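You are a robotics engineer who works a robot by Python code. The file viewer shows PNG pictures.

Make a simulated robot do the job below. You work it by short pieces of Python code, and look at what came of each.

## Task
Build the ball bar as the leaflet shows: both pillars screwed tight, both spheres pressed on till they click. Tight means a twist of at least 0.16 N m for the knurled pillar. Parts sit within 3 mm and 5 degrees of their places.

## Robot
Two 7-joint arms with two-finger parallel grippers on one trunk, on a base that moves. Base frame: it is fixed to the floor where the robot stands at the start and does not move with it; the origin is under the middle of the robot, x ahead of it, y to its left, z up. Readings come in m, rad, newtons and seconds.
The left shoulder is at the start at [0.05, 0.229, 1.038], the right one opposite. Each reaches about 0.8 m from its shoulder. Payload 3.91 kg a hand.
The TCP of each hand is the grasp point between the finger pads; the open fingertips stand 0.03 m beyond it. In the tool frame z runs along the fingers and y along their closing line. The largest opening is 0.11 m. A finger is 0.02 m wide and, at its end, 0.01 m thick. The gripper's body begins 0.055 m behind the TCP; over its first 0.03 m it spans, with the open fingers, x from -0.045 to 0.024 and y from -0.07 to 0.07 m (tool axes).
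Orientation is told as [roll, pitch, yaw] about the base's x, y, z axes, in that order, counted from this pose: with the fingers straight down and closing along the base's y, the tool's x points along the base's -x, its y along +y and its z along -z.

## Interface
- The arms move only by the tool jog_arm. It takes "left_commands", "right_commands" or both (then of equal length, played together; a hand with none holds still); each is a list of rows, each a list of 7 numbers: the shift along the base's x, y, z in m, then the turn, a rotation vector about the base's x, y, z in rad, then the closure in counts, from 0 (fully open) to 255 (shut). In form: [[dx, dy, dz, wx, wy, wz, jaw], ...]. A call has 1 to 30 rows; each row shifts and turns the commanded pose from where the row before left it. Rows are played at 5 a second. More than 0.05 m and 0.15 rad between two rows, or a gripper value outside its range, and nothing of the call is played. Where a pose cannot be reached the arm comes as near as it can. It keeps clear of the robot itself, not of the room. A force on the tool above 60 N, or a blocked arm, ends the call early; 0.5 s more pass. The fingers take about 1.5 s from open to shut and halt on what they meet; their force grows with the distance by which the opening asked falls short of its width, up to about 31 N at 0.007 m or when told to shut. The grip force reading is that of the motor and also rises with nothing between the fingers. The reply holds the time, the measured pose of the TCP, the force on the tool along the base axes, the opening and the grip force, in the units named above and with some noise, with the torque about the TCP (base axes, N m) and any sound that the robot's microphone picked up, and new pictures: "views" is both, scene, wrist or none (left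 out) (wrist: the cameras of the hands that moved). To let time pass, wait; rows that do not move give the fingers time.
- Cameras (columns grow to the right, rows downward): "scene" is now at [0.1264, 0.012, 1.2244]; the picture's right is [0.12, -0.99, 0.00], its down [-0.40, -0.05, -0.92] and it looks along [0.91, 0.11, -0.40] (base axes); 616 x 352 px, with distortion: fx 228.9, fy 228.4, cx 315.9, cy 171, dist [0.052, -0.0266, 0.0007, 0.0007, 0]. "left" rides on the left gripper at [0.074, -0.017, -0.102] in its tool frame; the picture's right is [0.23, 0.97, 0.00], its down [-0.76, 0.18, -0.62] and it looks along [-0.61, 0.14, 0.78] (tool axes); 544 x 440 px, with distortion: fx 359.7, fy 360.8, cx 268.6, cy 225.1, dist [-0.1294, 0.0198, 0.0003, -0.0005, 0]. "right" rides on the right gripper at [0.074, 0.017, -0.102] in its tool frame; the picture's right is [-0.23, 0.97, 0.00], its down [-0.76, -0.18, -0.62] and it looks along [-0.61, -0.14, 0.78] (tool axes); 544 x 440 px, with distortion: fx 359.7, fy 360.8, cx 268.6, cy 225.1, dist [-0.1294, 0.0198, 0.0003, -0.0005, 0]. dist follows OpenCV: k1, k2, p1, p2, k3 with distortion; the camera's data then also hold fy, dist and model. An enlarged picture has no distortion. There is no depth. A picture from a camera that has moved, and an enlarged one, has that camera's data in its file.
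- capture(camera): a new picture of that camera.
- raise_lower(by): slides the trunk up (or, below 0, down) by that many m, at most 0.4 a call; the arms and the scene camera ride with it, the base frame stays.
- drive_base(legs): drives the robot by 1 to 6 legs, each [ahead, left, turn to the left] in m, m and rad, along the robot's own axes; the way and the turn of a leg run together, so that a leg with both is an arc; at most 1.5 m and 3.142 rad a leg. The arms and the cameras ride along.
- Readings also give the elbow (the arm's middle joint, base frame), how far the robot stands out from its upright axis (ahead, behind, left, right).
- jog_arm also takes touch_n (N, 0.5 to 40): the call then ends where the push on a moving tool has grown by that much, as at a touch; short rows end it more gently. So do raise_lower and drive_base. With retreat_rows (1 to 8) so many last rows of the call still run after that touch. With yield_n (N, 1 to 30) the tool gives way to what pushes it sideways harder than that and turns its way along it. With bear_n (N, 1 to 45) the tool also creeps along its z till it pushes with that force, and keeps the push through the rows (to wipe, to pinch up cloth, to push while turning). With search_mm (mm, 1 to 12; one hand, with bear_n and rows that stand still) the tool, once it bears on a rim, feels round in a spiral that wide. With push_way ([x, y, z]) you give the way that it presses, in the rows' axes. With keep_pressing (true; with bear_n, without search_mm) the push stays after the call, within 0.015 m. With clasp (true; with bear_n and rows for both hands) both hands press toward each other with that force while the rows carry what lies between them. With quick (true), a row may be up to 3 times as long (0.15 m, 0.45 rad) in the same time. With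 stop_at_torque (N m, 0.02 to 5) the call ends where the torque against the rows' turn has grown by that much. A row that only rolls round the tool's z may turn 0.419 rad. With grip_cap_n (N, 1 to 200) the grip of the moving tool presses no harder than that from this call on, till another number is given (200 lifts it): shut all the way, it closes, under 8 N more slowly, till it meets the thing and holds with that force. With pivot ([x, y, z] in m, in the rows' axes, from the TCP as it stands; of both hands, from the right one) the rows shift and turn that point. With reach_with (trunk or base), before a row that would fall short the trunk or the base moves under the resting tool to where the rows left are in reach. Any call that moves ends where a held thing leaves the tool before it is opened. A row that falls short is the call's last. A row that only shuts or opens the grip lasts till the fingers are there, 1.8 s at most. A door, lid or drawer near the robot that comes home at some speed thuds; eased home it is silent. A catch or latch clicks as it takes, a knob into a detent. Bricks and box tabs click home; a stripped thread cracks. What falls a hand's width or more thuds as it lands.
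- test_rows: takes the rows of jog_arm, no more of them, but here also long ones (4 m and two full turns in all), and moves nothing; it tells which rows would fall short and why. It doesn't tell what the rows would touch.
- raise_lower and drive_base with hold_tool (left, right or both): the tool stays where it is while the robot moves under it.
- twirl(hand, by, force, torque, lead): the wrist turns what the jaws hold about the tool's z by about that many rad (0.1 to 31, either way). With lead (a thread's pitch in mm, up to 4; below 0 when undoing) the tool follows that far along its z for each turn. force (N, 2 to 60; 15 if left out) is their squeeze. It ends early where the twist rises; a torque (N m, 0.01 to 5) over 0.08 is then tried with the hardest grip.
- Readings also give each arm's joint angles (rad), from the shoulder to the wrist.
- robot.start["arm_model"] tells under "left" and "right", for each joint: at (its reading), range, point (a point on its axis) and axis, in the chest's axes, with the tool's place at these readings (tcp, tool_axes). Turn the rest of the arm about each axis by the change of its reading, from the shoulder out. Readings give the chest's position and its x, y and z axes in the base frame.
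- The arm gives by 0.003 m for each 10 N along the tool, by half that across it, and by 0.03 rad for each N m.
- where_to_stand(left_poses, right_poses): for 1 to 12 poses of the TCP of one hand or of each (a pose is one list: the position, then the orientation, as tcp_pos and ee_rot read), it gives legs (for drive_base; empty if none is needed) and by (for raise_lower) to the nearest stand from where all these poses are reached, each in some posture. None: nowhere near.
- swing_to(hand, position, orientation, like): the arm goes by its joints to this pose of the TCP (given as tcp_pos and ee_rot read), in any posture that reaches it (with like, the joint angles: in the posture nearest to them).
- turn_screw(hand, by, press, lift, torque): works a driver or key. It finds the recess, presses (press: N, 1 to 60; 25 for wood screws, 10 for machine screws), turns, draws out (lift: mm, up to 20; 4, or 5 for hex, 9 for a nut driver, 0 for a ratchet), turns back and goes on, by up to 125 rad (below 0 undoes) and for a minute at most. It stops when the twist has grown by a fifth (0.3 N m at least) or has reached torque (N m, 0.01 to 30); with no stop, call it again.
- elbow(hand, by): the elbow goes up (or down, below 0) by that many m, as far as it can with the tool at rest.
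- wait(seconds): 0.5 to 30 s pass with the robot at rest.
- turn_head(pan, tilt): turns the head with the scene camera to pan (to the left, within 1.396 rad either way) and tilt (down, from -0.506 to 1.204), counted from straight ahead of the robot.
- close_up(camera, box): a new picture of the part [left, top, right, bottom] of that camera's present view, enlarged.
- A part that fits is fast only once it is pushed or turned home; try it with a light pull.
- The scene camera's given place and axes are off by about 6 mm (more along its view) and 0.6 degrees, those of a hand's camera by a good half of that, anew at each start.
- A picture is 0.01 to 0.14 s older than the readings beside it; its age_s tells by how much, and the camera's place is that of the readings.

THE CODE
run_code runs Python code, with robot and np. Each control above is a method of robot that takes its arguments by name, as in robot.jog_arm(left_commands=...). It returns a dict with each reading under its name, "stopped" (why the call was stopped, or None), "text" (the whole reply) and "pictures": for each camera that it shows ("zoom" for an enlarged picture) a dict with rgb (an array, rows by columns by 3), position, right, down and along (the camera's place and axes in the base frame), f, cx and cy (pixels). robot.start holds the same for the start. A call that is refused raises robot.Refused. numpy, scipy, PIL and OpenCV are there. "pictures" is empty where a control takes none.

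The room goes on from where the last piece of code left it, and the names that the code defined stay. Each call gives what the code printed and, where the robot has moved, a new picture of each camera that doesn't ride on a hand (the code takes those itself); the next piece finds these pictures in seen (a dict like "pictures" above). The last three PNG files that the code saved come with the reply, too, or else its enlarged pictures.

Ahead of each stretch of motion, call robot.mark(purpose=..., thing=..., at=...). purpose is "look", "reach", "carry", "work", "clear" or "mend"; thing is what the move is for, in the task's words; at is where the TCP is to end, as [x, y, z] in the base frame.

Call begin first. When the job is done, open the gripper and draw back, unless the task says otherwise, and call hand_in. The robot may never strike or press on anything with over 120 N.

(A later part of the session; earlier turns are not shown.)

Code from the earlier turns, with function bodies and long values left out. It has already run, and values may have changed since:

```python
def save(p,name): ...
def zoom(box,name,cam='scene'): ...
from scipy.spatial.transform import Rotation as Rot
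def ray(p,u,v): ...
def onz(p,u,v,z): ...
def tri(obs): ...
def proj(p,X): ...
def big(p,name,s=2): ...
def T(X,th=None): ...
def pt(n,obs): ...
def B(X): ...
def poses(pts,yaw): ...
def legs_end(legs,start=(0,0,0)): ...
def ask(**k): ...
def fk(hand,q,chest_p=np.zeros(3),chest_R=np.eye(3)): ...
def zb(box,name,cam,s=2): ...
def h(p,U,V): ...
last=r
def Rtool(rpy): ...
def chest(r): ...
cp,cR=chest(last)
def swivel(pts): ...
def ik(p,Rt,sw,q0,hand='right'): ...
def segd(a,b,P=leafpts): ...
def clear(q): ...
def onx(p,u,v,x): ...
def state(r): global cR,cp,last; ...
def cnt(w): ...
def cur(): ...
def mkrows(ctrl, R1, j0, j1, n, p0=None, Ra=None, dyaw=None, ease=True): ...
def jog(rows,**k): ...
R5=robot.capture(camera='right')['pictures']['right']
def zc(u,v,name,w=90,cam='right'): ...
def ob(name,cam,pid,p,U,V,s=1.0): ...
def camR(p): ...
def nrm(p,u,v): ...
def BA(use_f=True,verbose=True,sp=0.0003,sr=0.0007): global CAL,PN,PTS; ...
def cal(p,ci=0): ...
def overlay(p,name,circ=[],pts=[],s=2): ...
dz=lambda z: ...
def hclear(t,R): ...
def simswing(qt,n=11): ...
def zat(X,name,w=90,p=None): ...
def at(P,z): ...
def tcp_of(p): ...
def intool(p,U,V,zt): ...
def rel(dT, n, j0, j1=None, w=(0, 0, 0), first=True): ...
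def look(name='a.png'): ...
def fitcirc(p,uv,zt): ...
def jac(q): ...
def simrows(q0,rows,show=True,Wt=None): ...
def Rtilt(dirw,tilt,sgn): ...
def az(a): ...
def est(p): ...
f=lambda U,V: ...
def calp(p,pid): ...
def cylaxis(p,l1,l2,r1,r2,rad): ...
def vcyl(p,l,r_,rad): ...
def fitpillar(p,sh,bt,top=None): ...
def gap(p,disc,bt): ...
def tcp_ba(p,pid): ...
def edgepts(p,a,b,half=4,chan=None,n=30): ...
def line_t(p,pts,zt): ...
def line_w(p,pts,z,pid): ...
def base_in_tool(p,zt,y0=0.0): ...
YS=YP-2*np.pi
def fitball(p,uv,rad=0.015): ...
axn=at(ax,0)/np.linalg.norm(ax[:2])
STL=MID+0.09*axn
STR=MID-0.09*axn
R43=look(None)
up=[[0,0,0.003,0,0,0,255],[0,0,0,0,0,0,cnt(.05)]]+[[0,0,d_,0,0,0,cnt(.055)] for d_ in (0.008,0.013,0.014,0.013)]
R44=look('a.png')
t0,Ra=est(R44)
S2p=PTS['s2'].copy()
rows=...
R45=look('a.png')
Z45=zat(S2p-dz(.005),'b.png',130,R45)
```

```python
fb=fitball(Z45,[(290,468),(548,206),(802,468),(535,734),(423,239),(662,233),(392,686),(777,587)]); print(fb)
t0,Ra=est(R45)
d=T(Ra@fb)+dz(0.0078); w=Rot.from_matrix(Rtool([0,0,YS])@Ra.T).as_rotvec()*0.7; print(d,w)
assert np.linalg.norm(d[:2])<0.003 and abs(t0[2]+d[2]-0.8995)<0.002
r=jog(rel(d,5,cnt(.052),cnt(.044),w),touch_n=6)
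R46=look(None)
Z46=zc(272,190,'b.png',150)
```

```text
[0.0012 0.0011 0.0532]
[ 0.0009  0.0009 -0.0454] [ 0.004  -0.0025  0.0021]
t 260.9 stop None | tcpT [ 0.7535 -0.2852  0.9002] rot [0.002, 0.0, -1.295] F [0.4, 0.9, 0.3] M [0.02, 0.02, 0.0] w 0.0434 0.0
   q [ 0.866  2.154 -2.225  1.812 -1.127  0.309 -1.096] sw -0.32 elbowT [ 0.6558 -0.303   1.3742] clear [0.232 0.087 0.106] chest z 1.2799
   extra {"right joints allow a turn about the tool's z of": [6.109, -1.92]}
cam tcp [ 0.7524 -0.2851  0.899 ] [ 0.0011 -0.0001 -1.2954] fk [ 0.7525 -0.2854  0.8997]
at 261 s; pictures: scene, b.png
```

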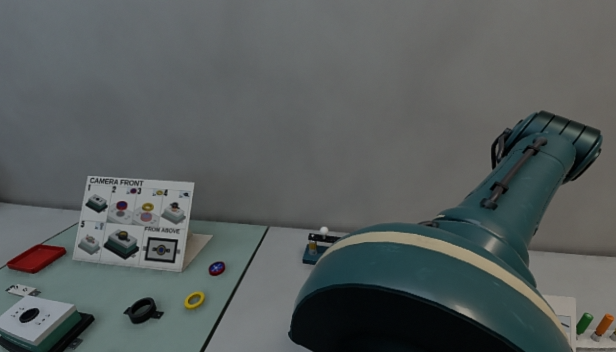

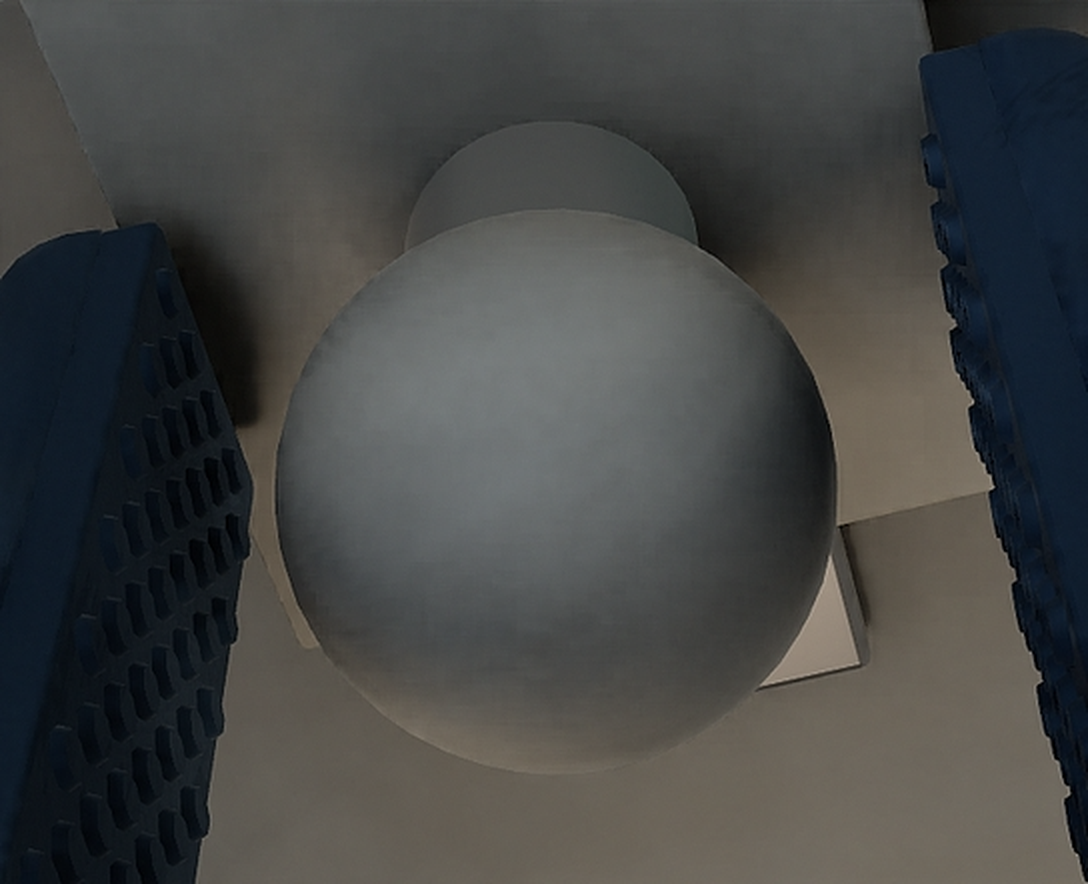

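```python
fb=fitball(Z46,[(275,490),(555,208),(837,490),(556,774),(405,253),(698,247),(320,646),(760,688)]); print(fb)
t0,Ra=est(R46); d=Ra@np.array([0,fb[1],0])
r=jog([list(map(float,d))+[0,0,0,cnt(.039)]]+[[0,0,0,0,0,0,255]]*2)
assert 0.025<r['right_gripper_width']<0.032
t0=t0+d
robot.mark(purpose='carry',thing='second sphere',at=[float(v) for v in at(STR,0.98)])
up=[[0,0,d_,0,0,0,255] for d_ in (0.003,0.005,0.007,0.009)]
rows=up+mkrows([t0+dz(0.07),B([.81,-.25,1.035]),at(STR,1.03),at(STR,1.017)],Rtool([0,0,YS]),255,255,21,p0=t0+dz(.024),Ra=Ra)
o=simrows(last['right_joint angles'],rows+[[0,0,-.04,0,0,0,255]],False)
print(np.min([clear(x) for x in o],0),min(hclear(*fk('right',x,cp,cR)[:2]) for x in o),robot.test_rows(right_commands=rows)['text'])
r=jog(rows)
R47=look('a.png')
Z47=zc(272,180,'b.png',170)
Z47p=zc(260,85,'c.png',150)
```

```text
[-0.0005 -0.0009  0.0081]
t 262.2 stop None | tcpT [ 0.7521 -0.2833  0.8991] rot [0.002, 0.0, -1.295] F [-1.0, 0.4, 0.0] M [0.02, -0.03, 0.0] w 0.0286 31.4
   q [ 0.86   2.152 -2.224  1.817 -1.129  0.304 -1.093] sw -0.31 elbowT [ 0.6545 -0.3053  1.3739] clear [0.232 0.086 0.105] chest z 1.2799
   extra {'left_mean force': [-0.2, -0.1, 0.17], 'right_mean force': [0.05, 0.16, 0.17], "right joints allow a turn about the tool's z of": [6.109, -2.094]}
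[0.202 0.087 0.101] 0.07282809411977047 every row is in reach
t 267.7 stop None | tcpT [ 0.944  -0.1574  1.0189] rot [0.002, 0.0, -1.295] F [-0.3, 1.1, -0.8] M [0.01, -0.01, 0.02] w 0.0286 30.7
   q [ 0.677  1.96  -1.445  1.307 -1.009  1.002 -1.077] sw -0.80 elbowT [ 0.7016 -0.2513  1.3594] clear [0.218 0.234 0.294] chest z 1.2825
   extra {"right joints allow a turn about the tool's z of": [5.061, -1.92]}
cam tcp [ 0.943  -0.1586  1.0187] [ 0.0017 -0.0024 -1.295 ] fk [ 0.9438 -0.1584  1.019 ]
at 268 s; pictures: scene, a.png, b.png, c.png
```

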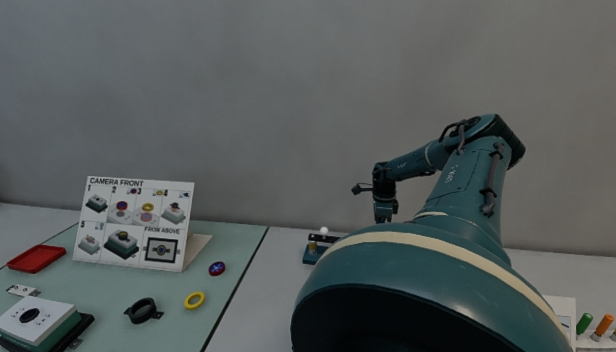

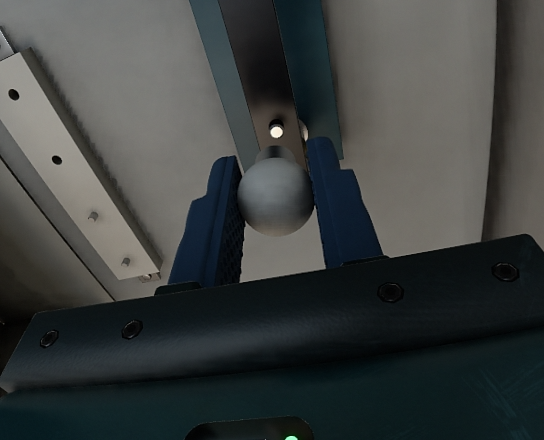

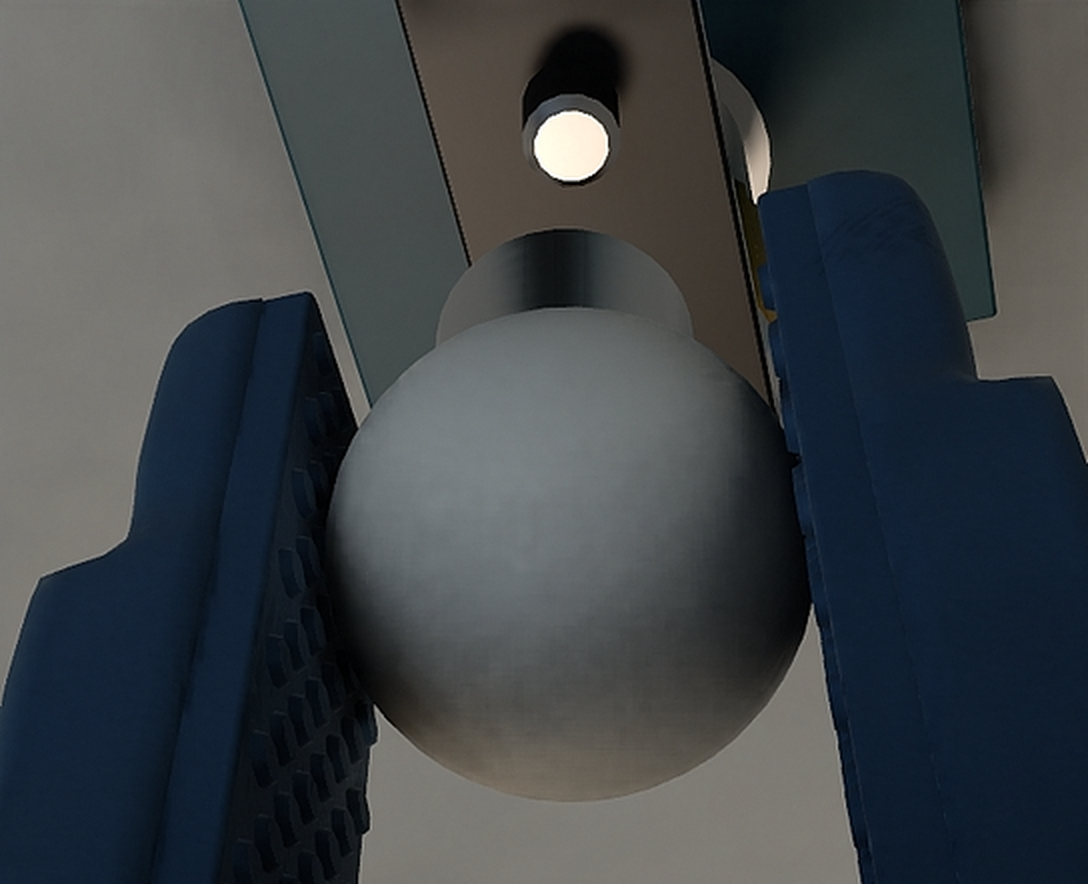

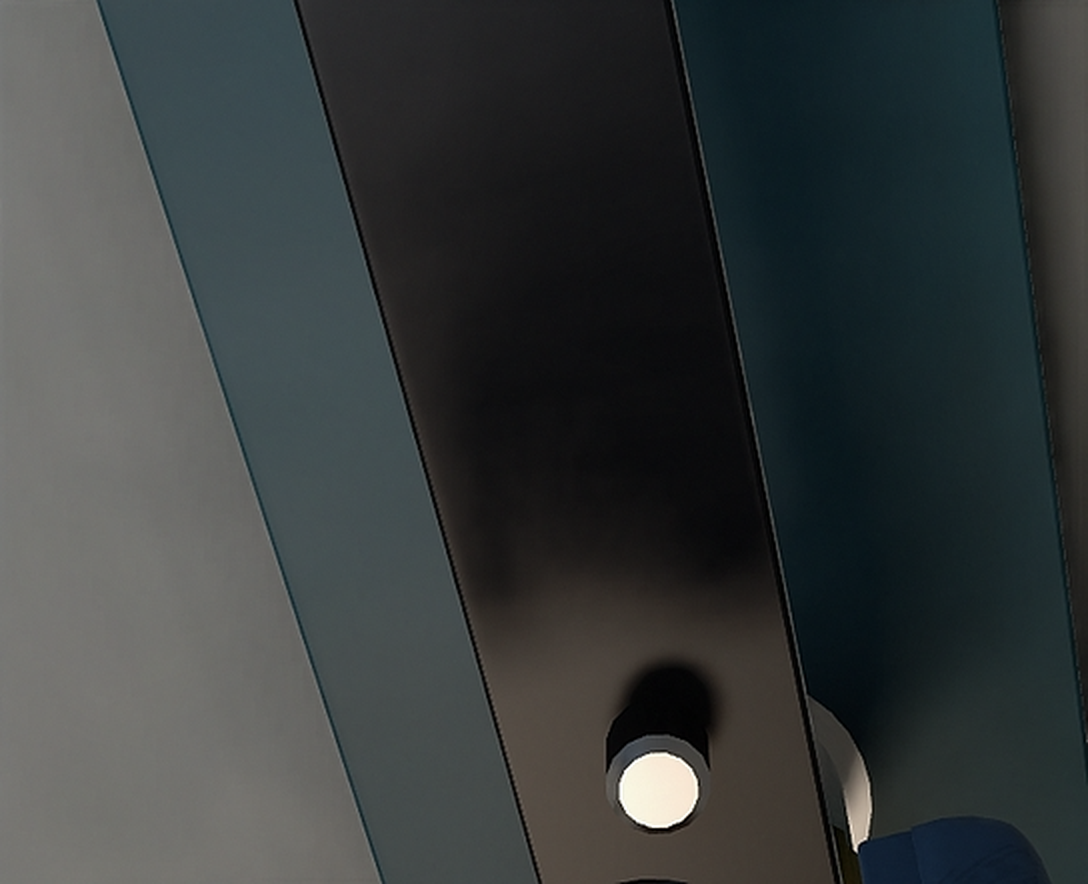

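```python
fb=fitball(Z47,[(327,550),(570,306),(572,802),(437,346),(693,336),(378,710),(813,590),(359,427)]); print(fb)
fn=fitcirc(Z47,[(439,322),(471,265),(512,238),(565,229),(620,239),(668,275),(691,318)],0.008+0.0265)[0]; print(fn)
t0,Ra=est(R47); zs=t0[2]-0.9522
b=intool(Z47p,658.5,790,zs); print(zs,b,'w',intool(Z47p,780,530,zs+.02)[1]-intool(Z47p,432,497,zs+.008)[1])
d=T(Ra@(b-np.array([fn[0],fn[1],0.0345])))+dz(0.004); print(d); assert np.linalg.norm(d[:2])<0.003
STRw=t0+Ra@b; STRc=tcp_of(R47)[0]+tcp_of(R47)[1]@b
r=jog(rel(d,4,255))
R48=look('b.png')
Z48=zc(262,105,'a.png',190)
t1,R1=est(R48); print(R1.T@(STRw-t1),tcp_of(R48)[1].T@(STRc-tcp_of(R48)[0]))
```

```text
[-0.001   0.      0.0082]
[-0.001  -0.0001  0.009 ]
0.06660592076426564 [-0.0006  0.0009  0.0666] w 0.024280164071051
[ 0.0011  0.0003 -0.0281]
t 268.8 stop None | tcpT [ 0.9458 -0.1574  0.9902] rot [0.001, -0.001, -1.3] F [0.7, 0.4, -1.6] M [0.01, -0.02, 0.03] w 0.0286 30.4
   q [ 0.677  1.901 -1.497  1.265 -0.99   0.948 -1.094] sw -0.76 elbowT [ 0.7099 -0.2418  1.3472] clear [0.208 0.222 0.296] chest z 1.2825
   extra {"right joints allow a turn about the tool's z of": [5.061, -1.92]}
cam tcp [ 0.9448 -0.1592  0.989 ] [ 0.0015  0.0002 -1.2976] fk [ 0.9467 -0.1574  0.9914]
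[-0.0005 -0.0008  0.0374] [-0.0003 -0.0008  0.0369]
at 269 s; pictures: scene, b.png, a.png
```

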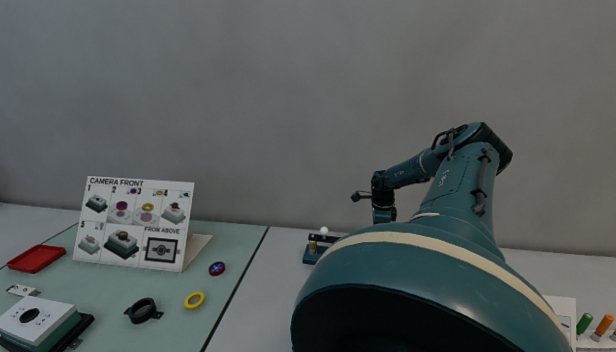

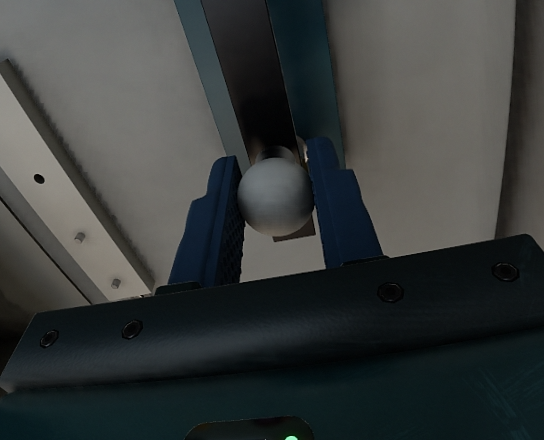

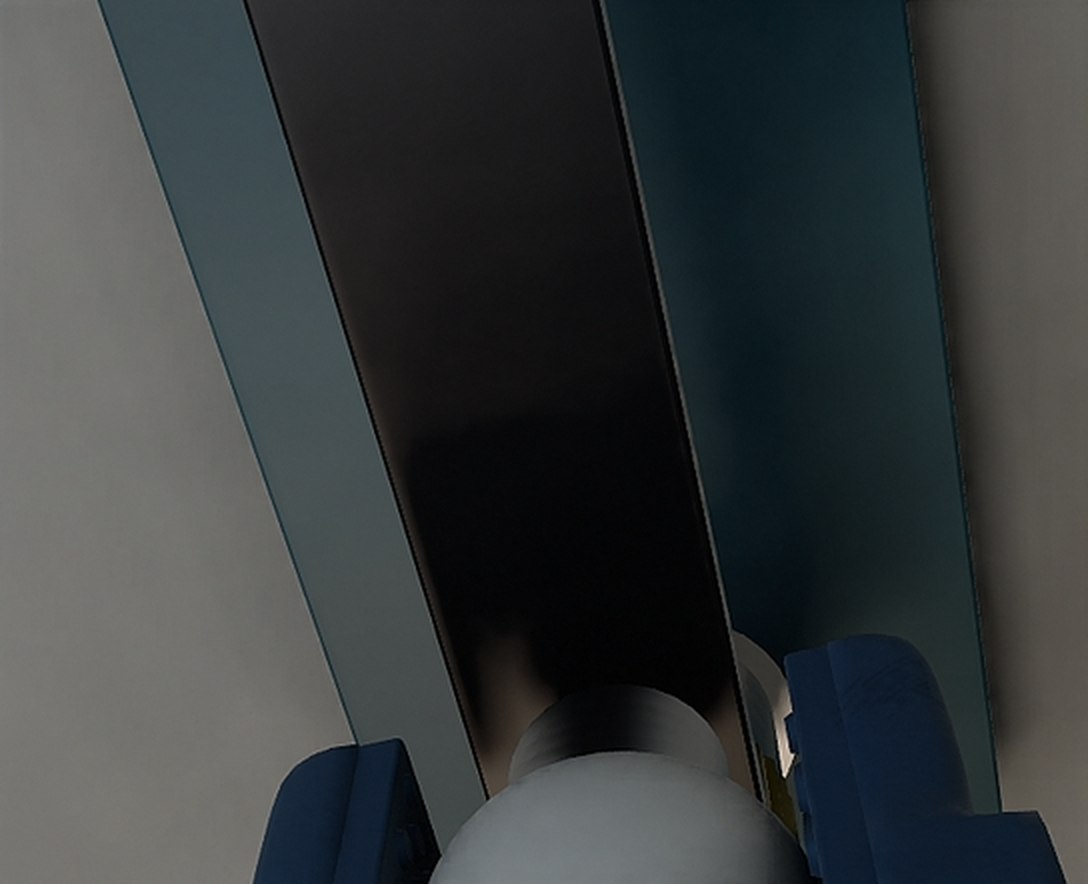

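```python
d=R1@np.array([0.0006,-0.0007,0])
robot.mark(purpose='work',thing='second sphere, pressed on its stud',at=[float(v) for v in at(STR,0.978)])
rows=[[float(d[0]),float(d[1]),-0.0005,0,0,0,255]]+[[0,0,-0.0015,0,0,0,255]]*11
r=jog(rows,touch_n=5)
R49=look(None)
Z49=zc(275,190,'a.png',260)
```

```text
t 271.6 stop stopped in row 11 (right hand): the force on the tool changed by as much as was asked; the commanded pose now lies on the row's line, as far along as the tool got | tcpT [ 0.9442 -0.1574  0.9784] rot [0.002, -0.001, -1.298] F [0.3, 0.4, 0.2] M [0.03, 0.04, 0.01] w 0.0286 30.9
   q [ 0.674  1.881 -1.522  1.258 -0.977  0.92  -1.098] sw -0.74 elbowT [ 0.7105 -0.2414  1.3413] clear [0.205 0.217 0.295] chest z 1.2825
   extra {"right joints allow a turn about the tool's z of": [5.061, -1.92], 'heard': 'snap', 'stopped in row 11 (right hand)': "the force on the tool changed by as much as was asked; the commanded pose now lies on the row's line, as far along as the tool got"}
cam tcp [ 0.9441 -0.1586  0.9776] [ 0.0026 -0.0015 -1.2964] fk [ 0.9448 -0.1573  0.9796]
at 272 s; pictures: scene, a.png
```

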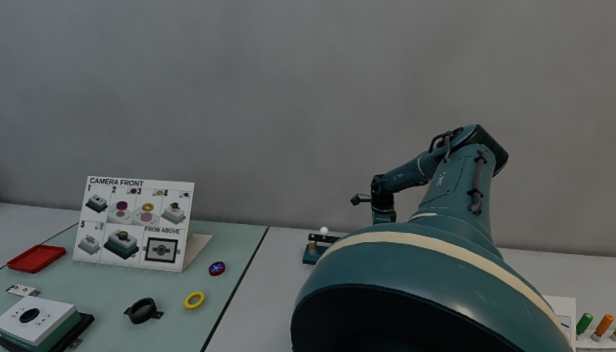

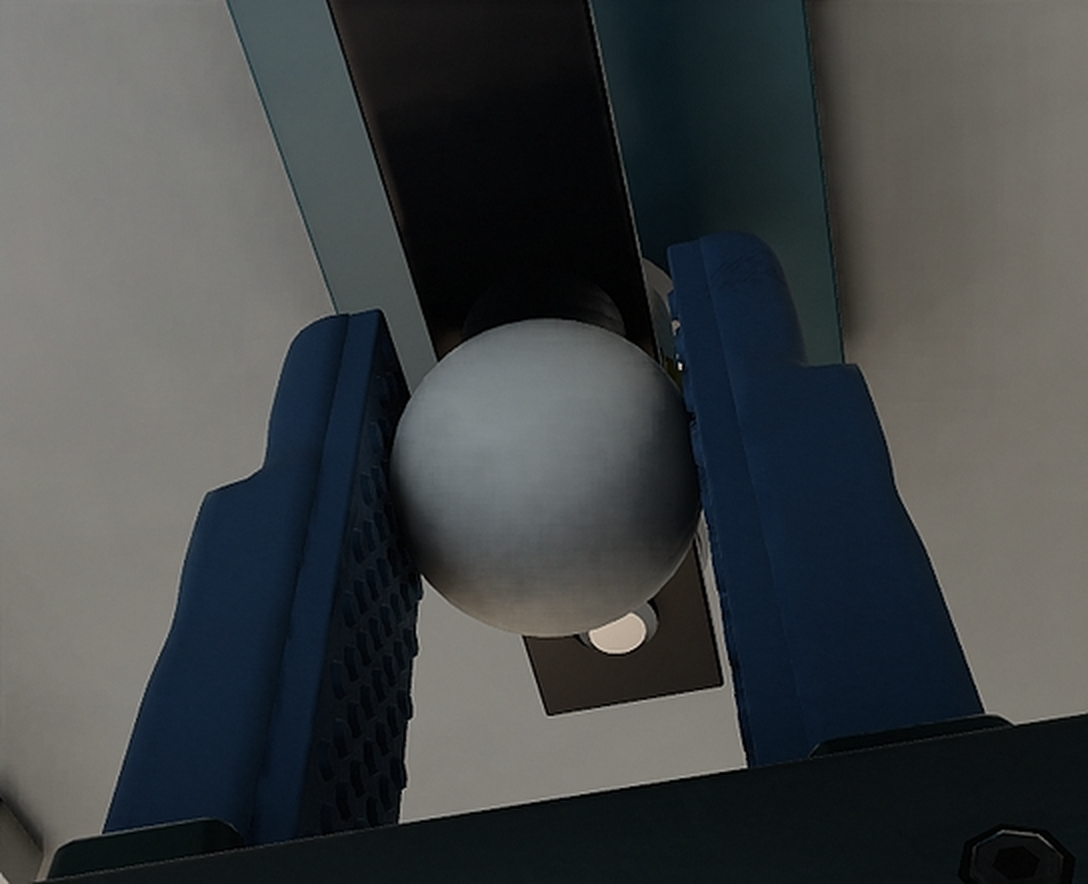

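```python
r=jog([[0,0,0.001,0,0,0,255]]*2,touch_n=3)
R50=look(None)
Z50=zc(275,190,'a.png',260)
```

```text
t 272.3 stop None | tcpT [ 0.9441 -0.1577  0.9792] rot [0.001, -0.004, -1.296] F [1.4, 0.0, -1.2] M [-0.05, -0.03, -0.05] w 0.0286 31.2
   q [ 0.67   1.883 -1.517  1.26  -0.983  0.923 -1.094] sw -0.74 elbowT [ 0.7127 -0.2406  1.345 ] clear [0.206 0.218 0.295] chest z 1.2825
   extra {"right joints allow a turn about the tool's z of": [5.061, -1.92]}
cam tcp [ 0.9441 -0.1588  0.9799] [ 0.0009 -0.0034 -1.2975] fk [ 0.9449 -0.1579  0.9805]
at 272 s; pictures: scene, a.png
```

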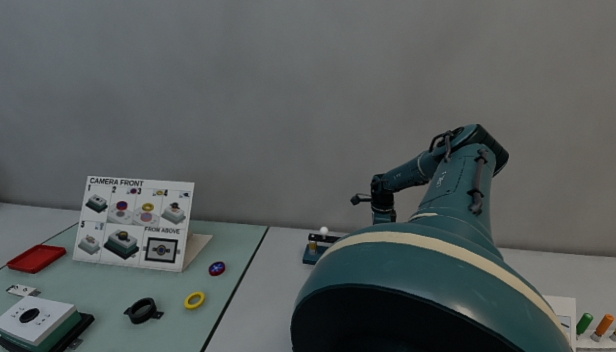

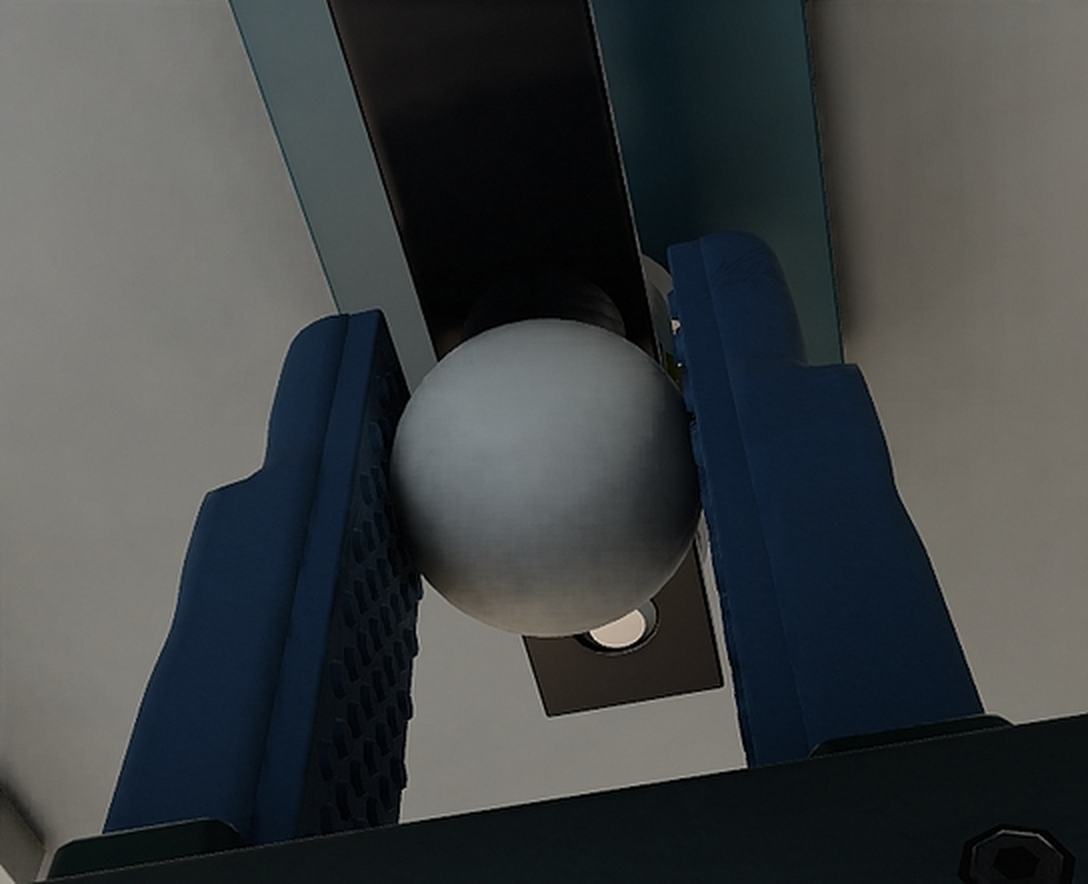

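```python
r=jog([[0,0,0,0,0,0,255]]*5,bear_n=12)
R51=look(None); t0,Ra=est(R51)
end=B([.915,.06,1.16])
robot.mark(purpose='clear',thing='finished ball bar',at=[float(v) for v in end])
up=[[0,0,0.003,0,0,0,255],[0,0,0,0,0,0,cnt(.05)]]+[[0,0,d_,0,0,0,cnt(w_)] for d_,w_ in ((0.008,.056),(0.014,.062),(0.017,.068),(0.018,.074))]
rows=up+mkrows([t0+dz(0.14),end],Rtool([0,0,YS]),cnt(.074),0,14,p0=t0+dz(.055),Ra=Ra)
o=simrows(last['right_joint angles'],rows,False); print(np.min([clear(x) for x in o],0),robot.test_rows(right_commands=rows)['text'])
r=jog(rows)
R52=look('a.png')
Z52a=zat(at(STL+0.02*axn,0.94),'b.png',170,R52)
Z52b=zat(at(STR-0.02*axn,0.94),'c.png',110,R52)
```

```text
t 273.5 stop None | tcpT [ 0.9447 -0.1572  0.9788] rot [0.004, 0.001, -1.298] F [-0.4, 0.7, 11.7] M [-0.02, 0.06, 0.04] w 0.0286 30.7
   q [ 0.674  1.874 -1.524  1.25  -0.972  0.918 -1.105] sw -0.74 elbowT [ 0.7119 -0.2398  1.3431] clear [0.204 0.216 0.294] chest z 1.2815
   extra {'left_mean force': [0.05, -0.17, -0.05], 'right_mean force': [-0.94, -0.02, 8.89], "right joints allow a turn about the tool's z of": [5.061, -1.92]}
cam tcp [ 0.9434 -0.1583  0.9784] [ 0.0026  0.0005 -1.2969] fk [ 0.9446 -0.1566  0.9778]
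[0.204 0.217 0.276] every row is in reach
t 278.2 stop None | tcpT [0.9156 0.0593 1.1576] rot [-0.007, -0.003, -1.293] F [0.5, -0.5, 0.2] M [0.0, 0.03, -0.04] w 0.11 0.2
   q [ 0.021  1.719 -0.003  1.333 -1.426  1.63  -0.518] sw -1.49 elbowT [ 0.7417 -0.1815  1.3281] clear [0.194 0.228 0.278] chest z 1.2819
   extra {"right joints allow a turn about the tool's z of": [4.189, -2.443]}
cam tcp [0.9142 0.0586 1.1571] [-0.0071 -0.0025 -1.2939] fk [0.9154 0.0593 1.1564]
at 278 s; pictures: scene, a.png, b.png, c.png
```

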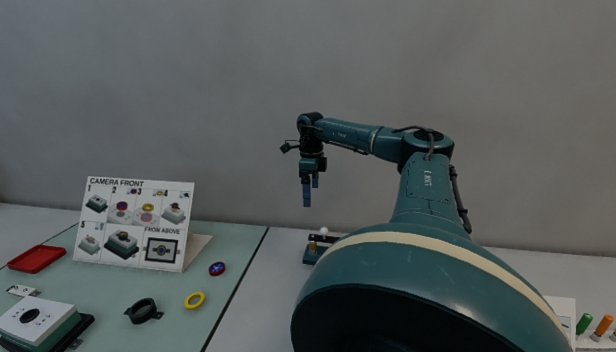

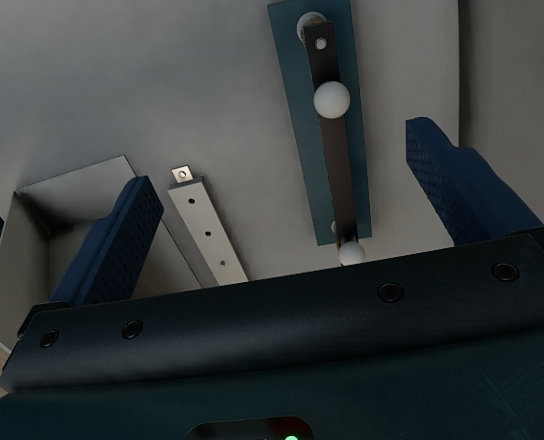

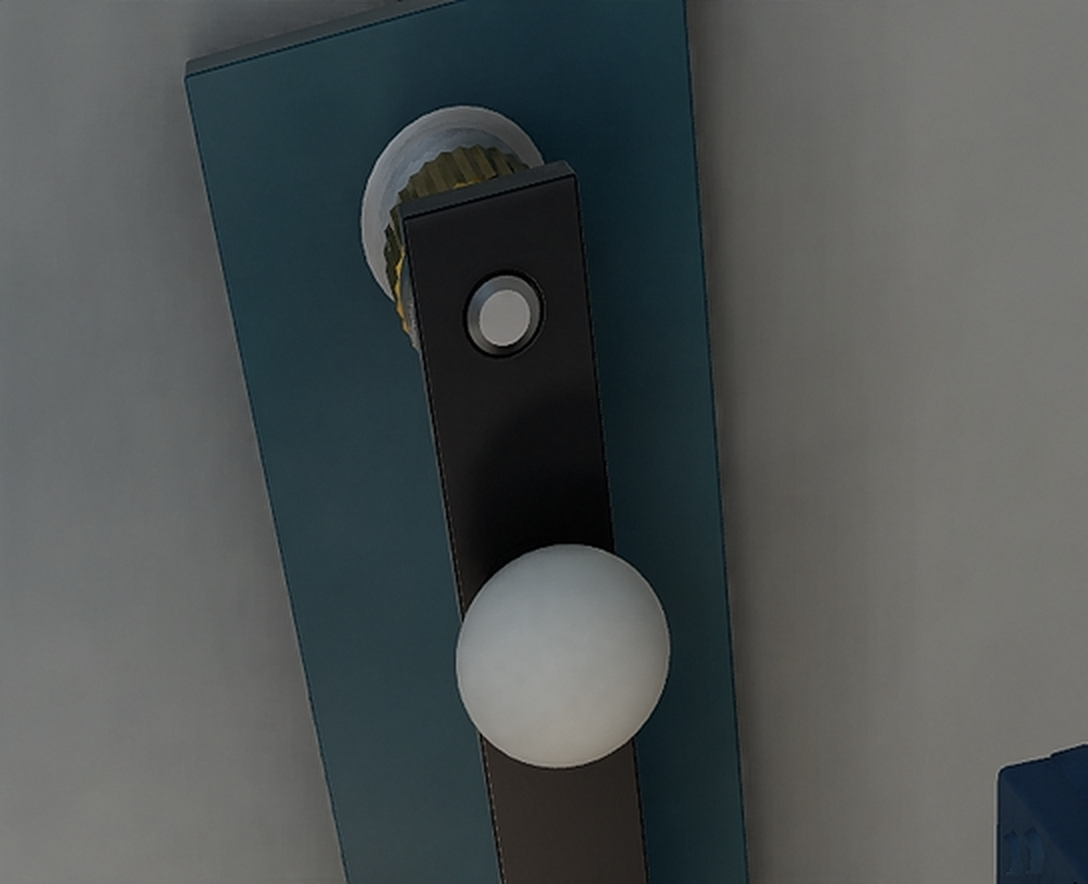

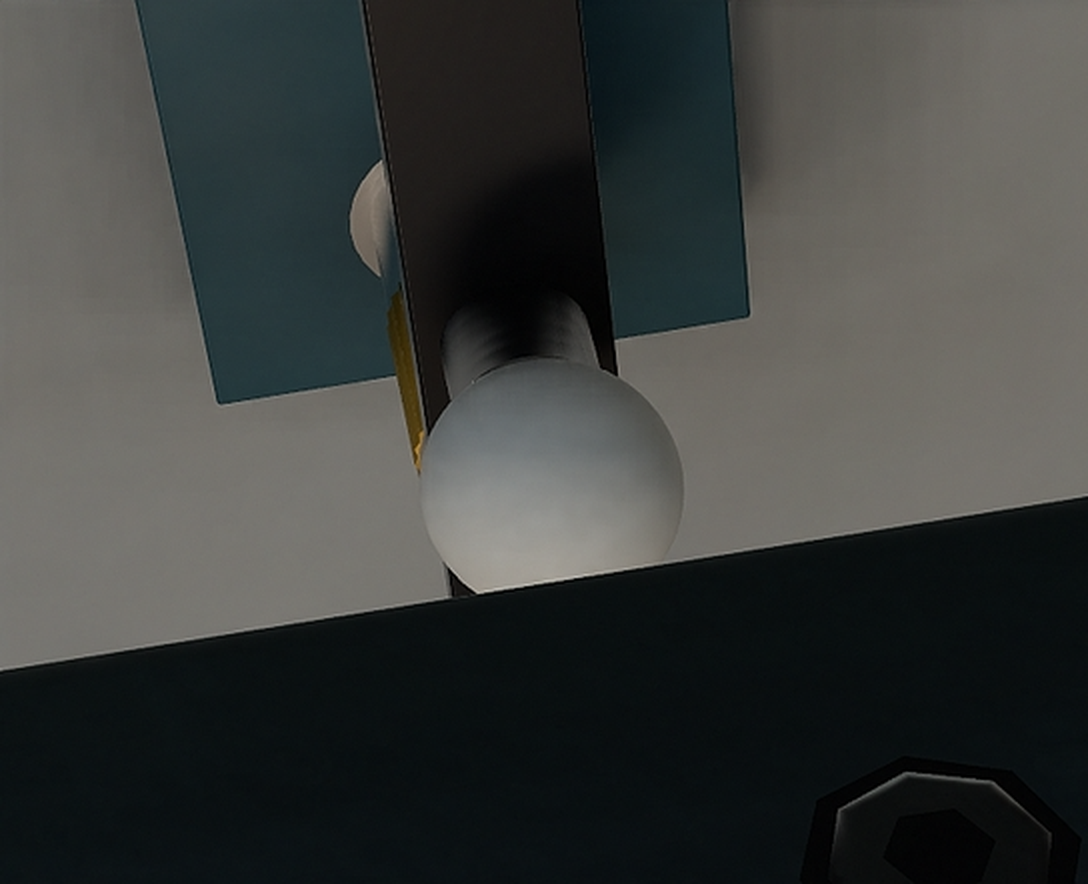

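```python
a=onz(cal(Z52a),563/2,656.5/2,0.9705); b=onz(cal(Z52b),552/2,486/2,0.9705)
print('spheres',T(a),T(STL),T(b),T(STR),np.linalg.norm(a-b))
print('base corner',T(onz(cal(Z52a),186/2,77/2,0.8715)),T(PTS['bc1']),T(onz(cal(Z52b),218/2,405/2,0.8715)),T(PTS['bc2']))
print('leaflet foot',T(onz(cal(R52),124,155,0.852)),T(onz(cal(R5),122,81,0.852)))
zc(325,232,'a.png',100,'scene');
```

```text
spheres [0.9529 0.0211 0.9705] [0.9534 0.0201 0.8717] [ 0.943  -0.1576  0.9705] [ 0.944  -0.1596  0.8717] 0.1789765539897522
base corner [0.9168 0.0933 0.8715] [0.9176 0.0919 0.8715] [ 0.8995 -0.2252  0.8715] [ 0.9    -0.2261  0.8723]
leaflet foot [ 0.6885 -0.0188  0.852 ] [ 0.6888 -0.0198  0.852 ]
at 278 s; pictures: a.png
```

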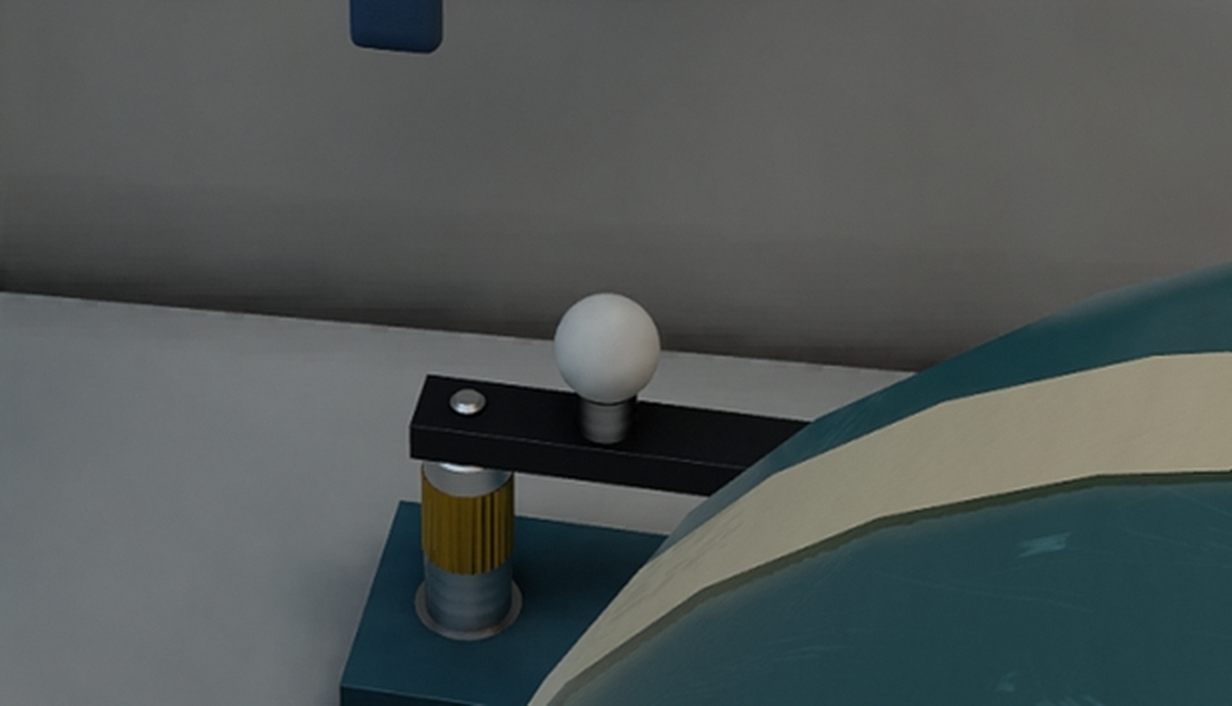

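Request:
hand_in()

```text
Handed in.
```

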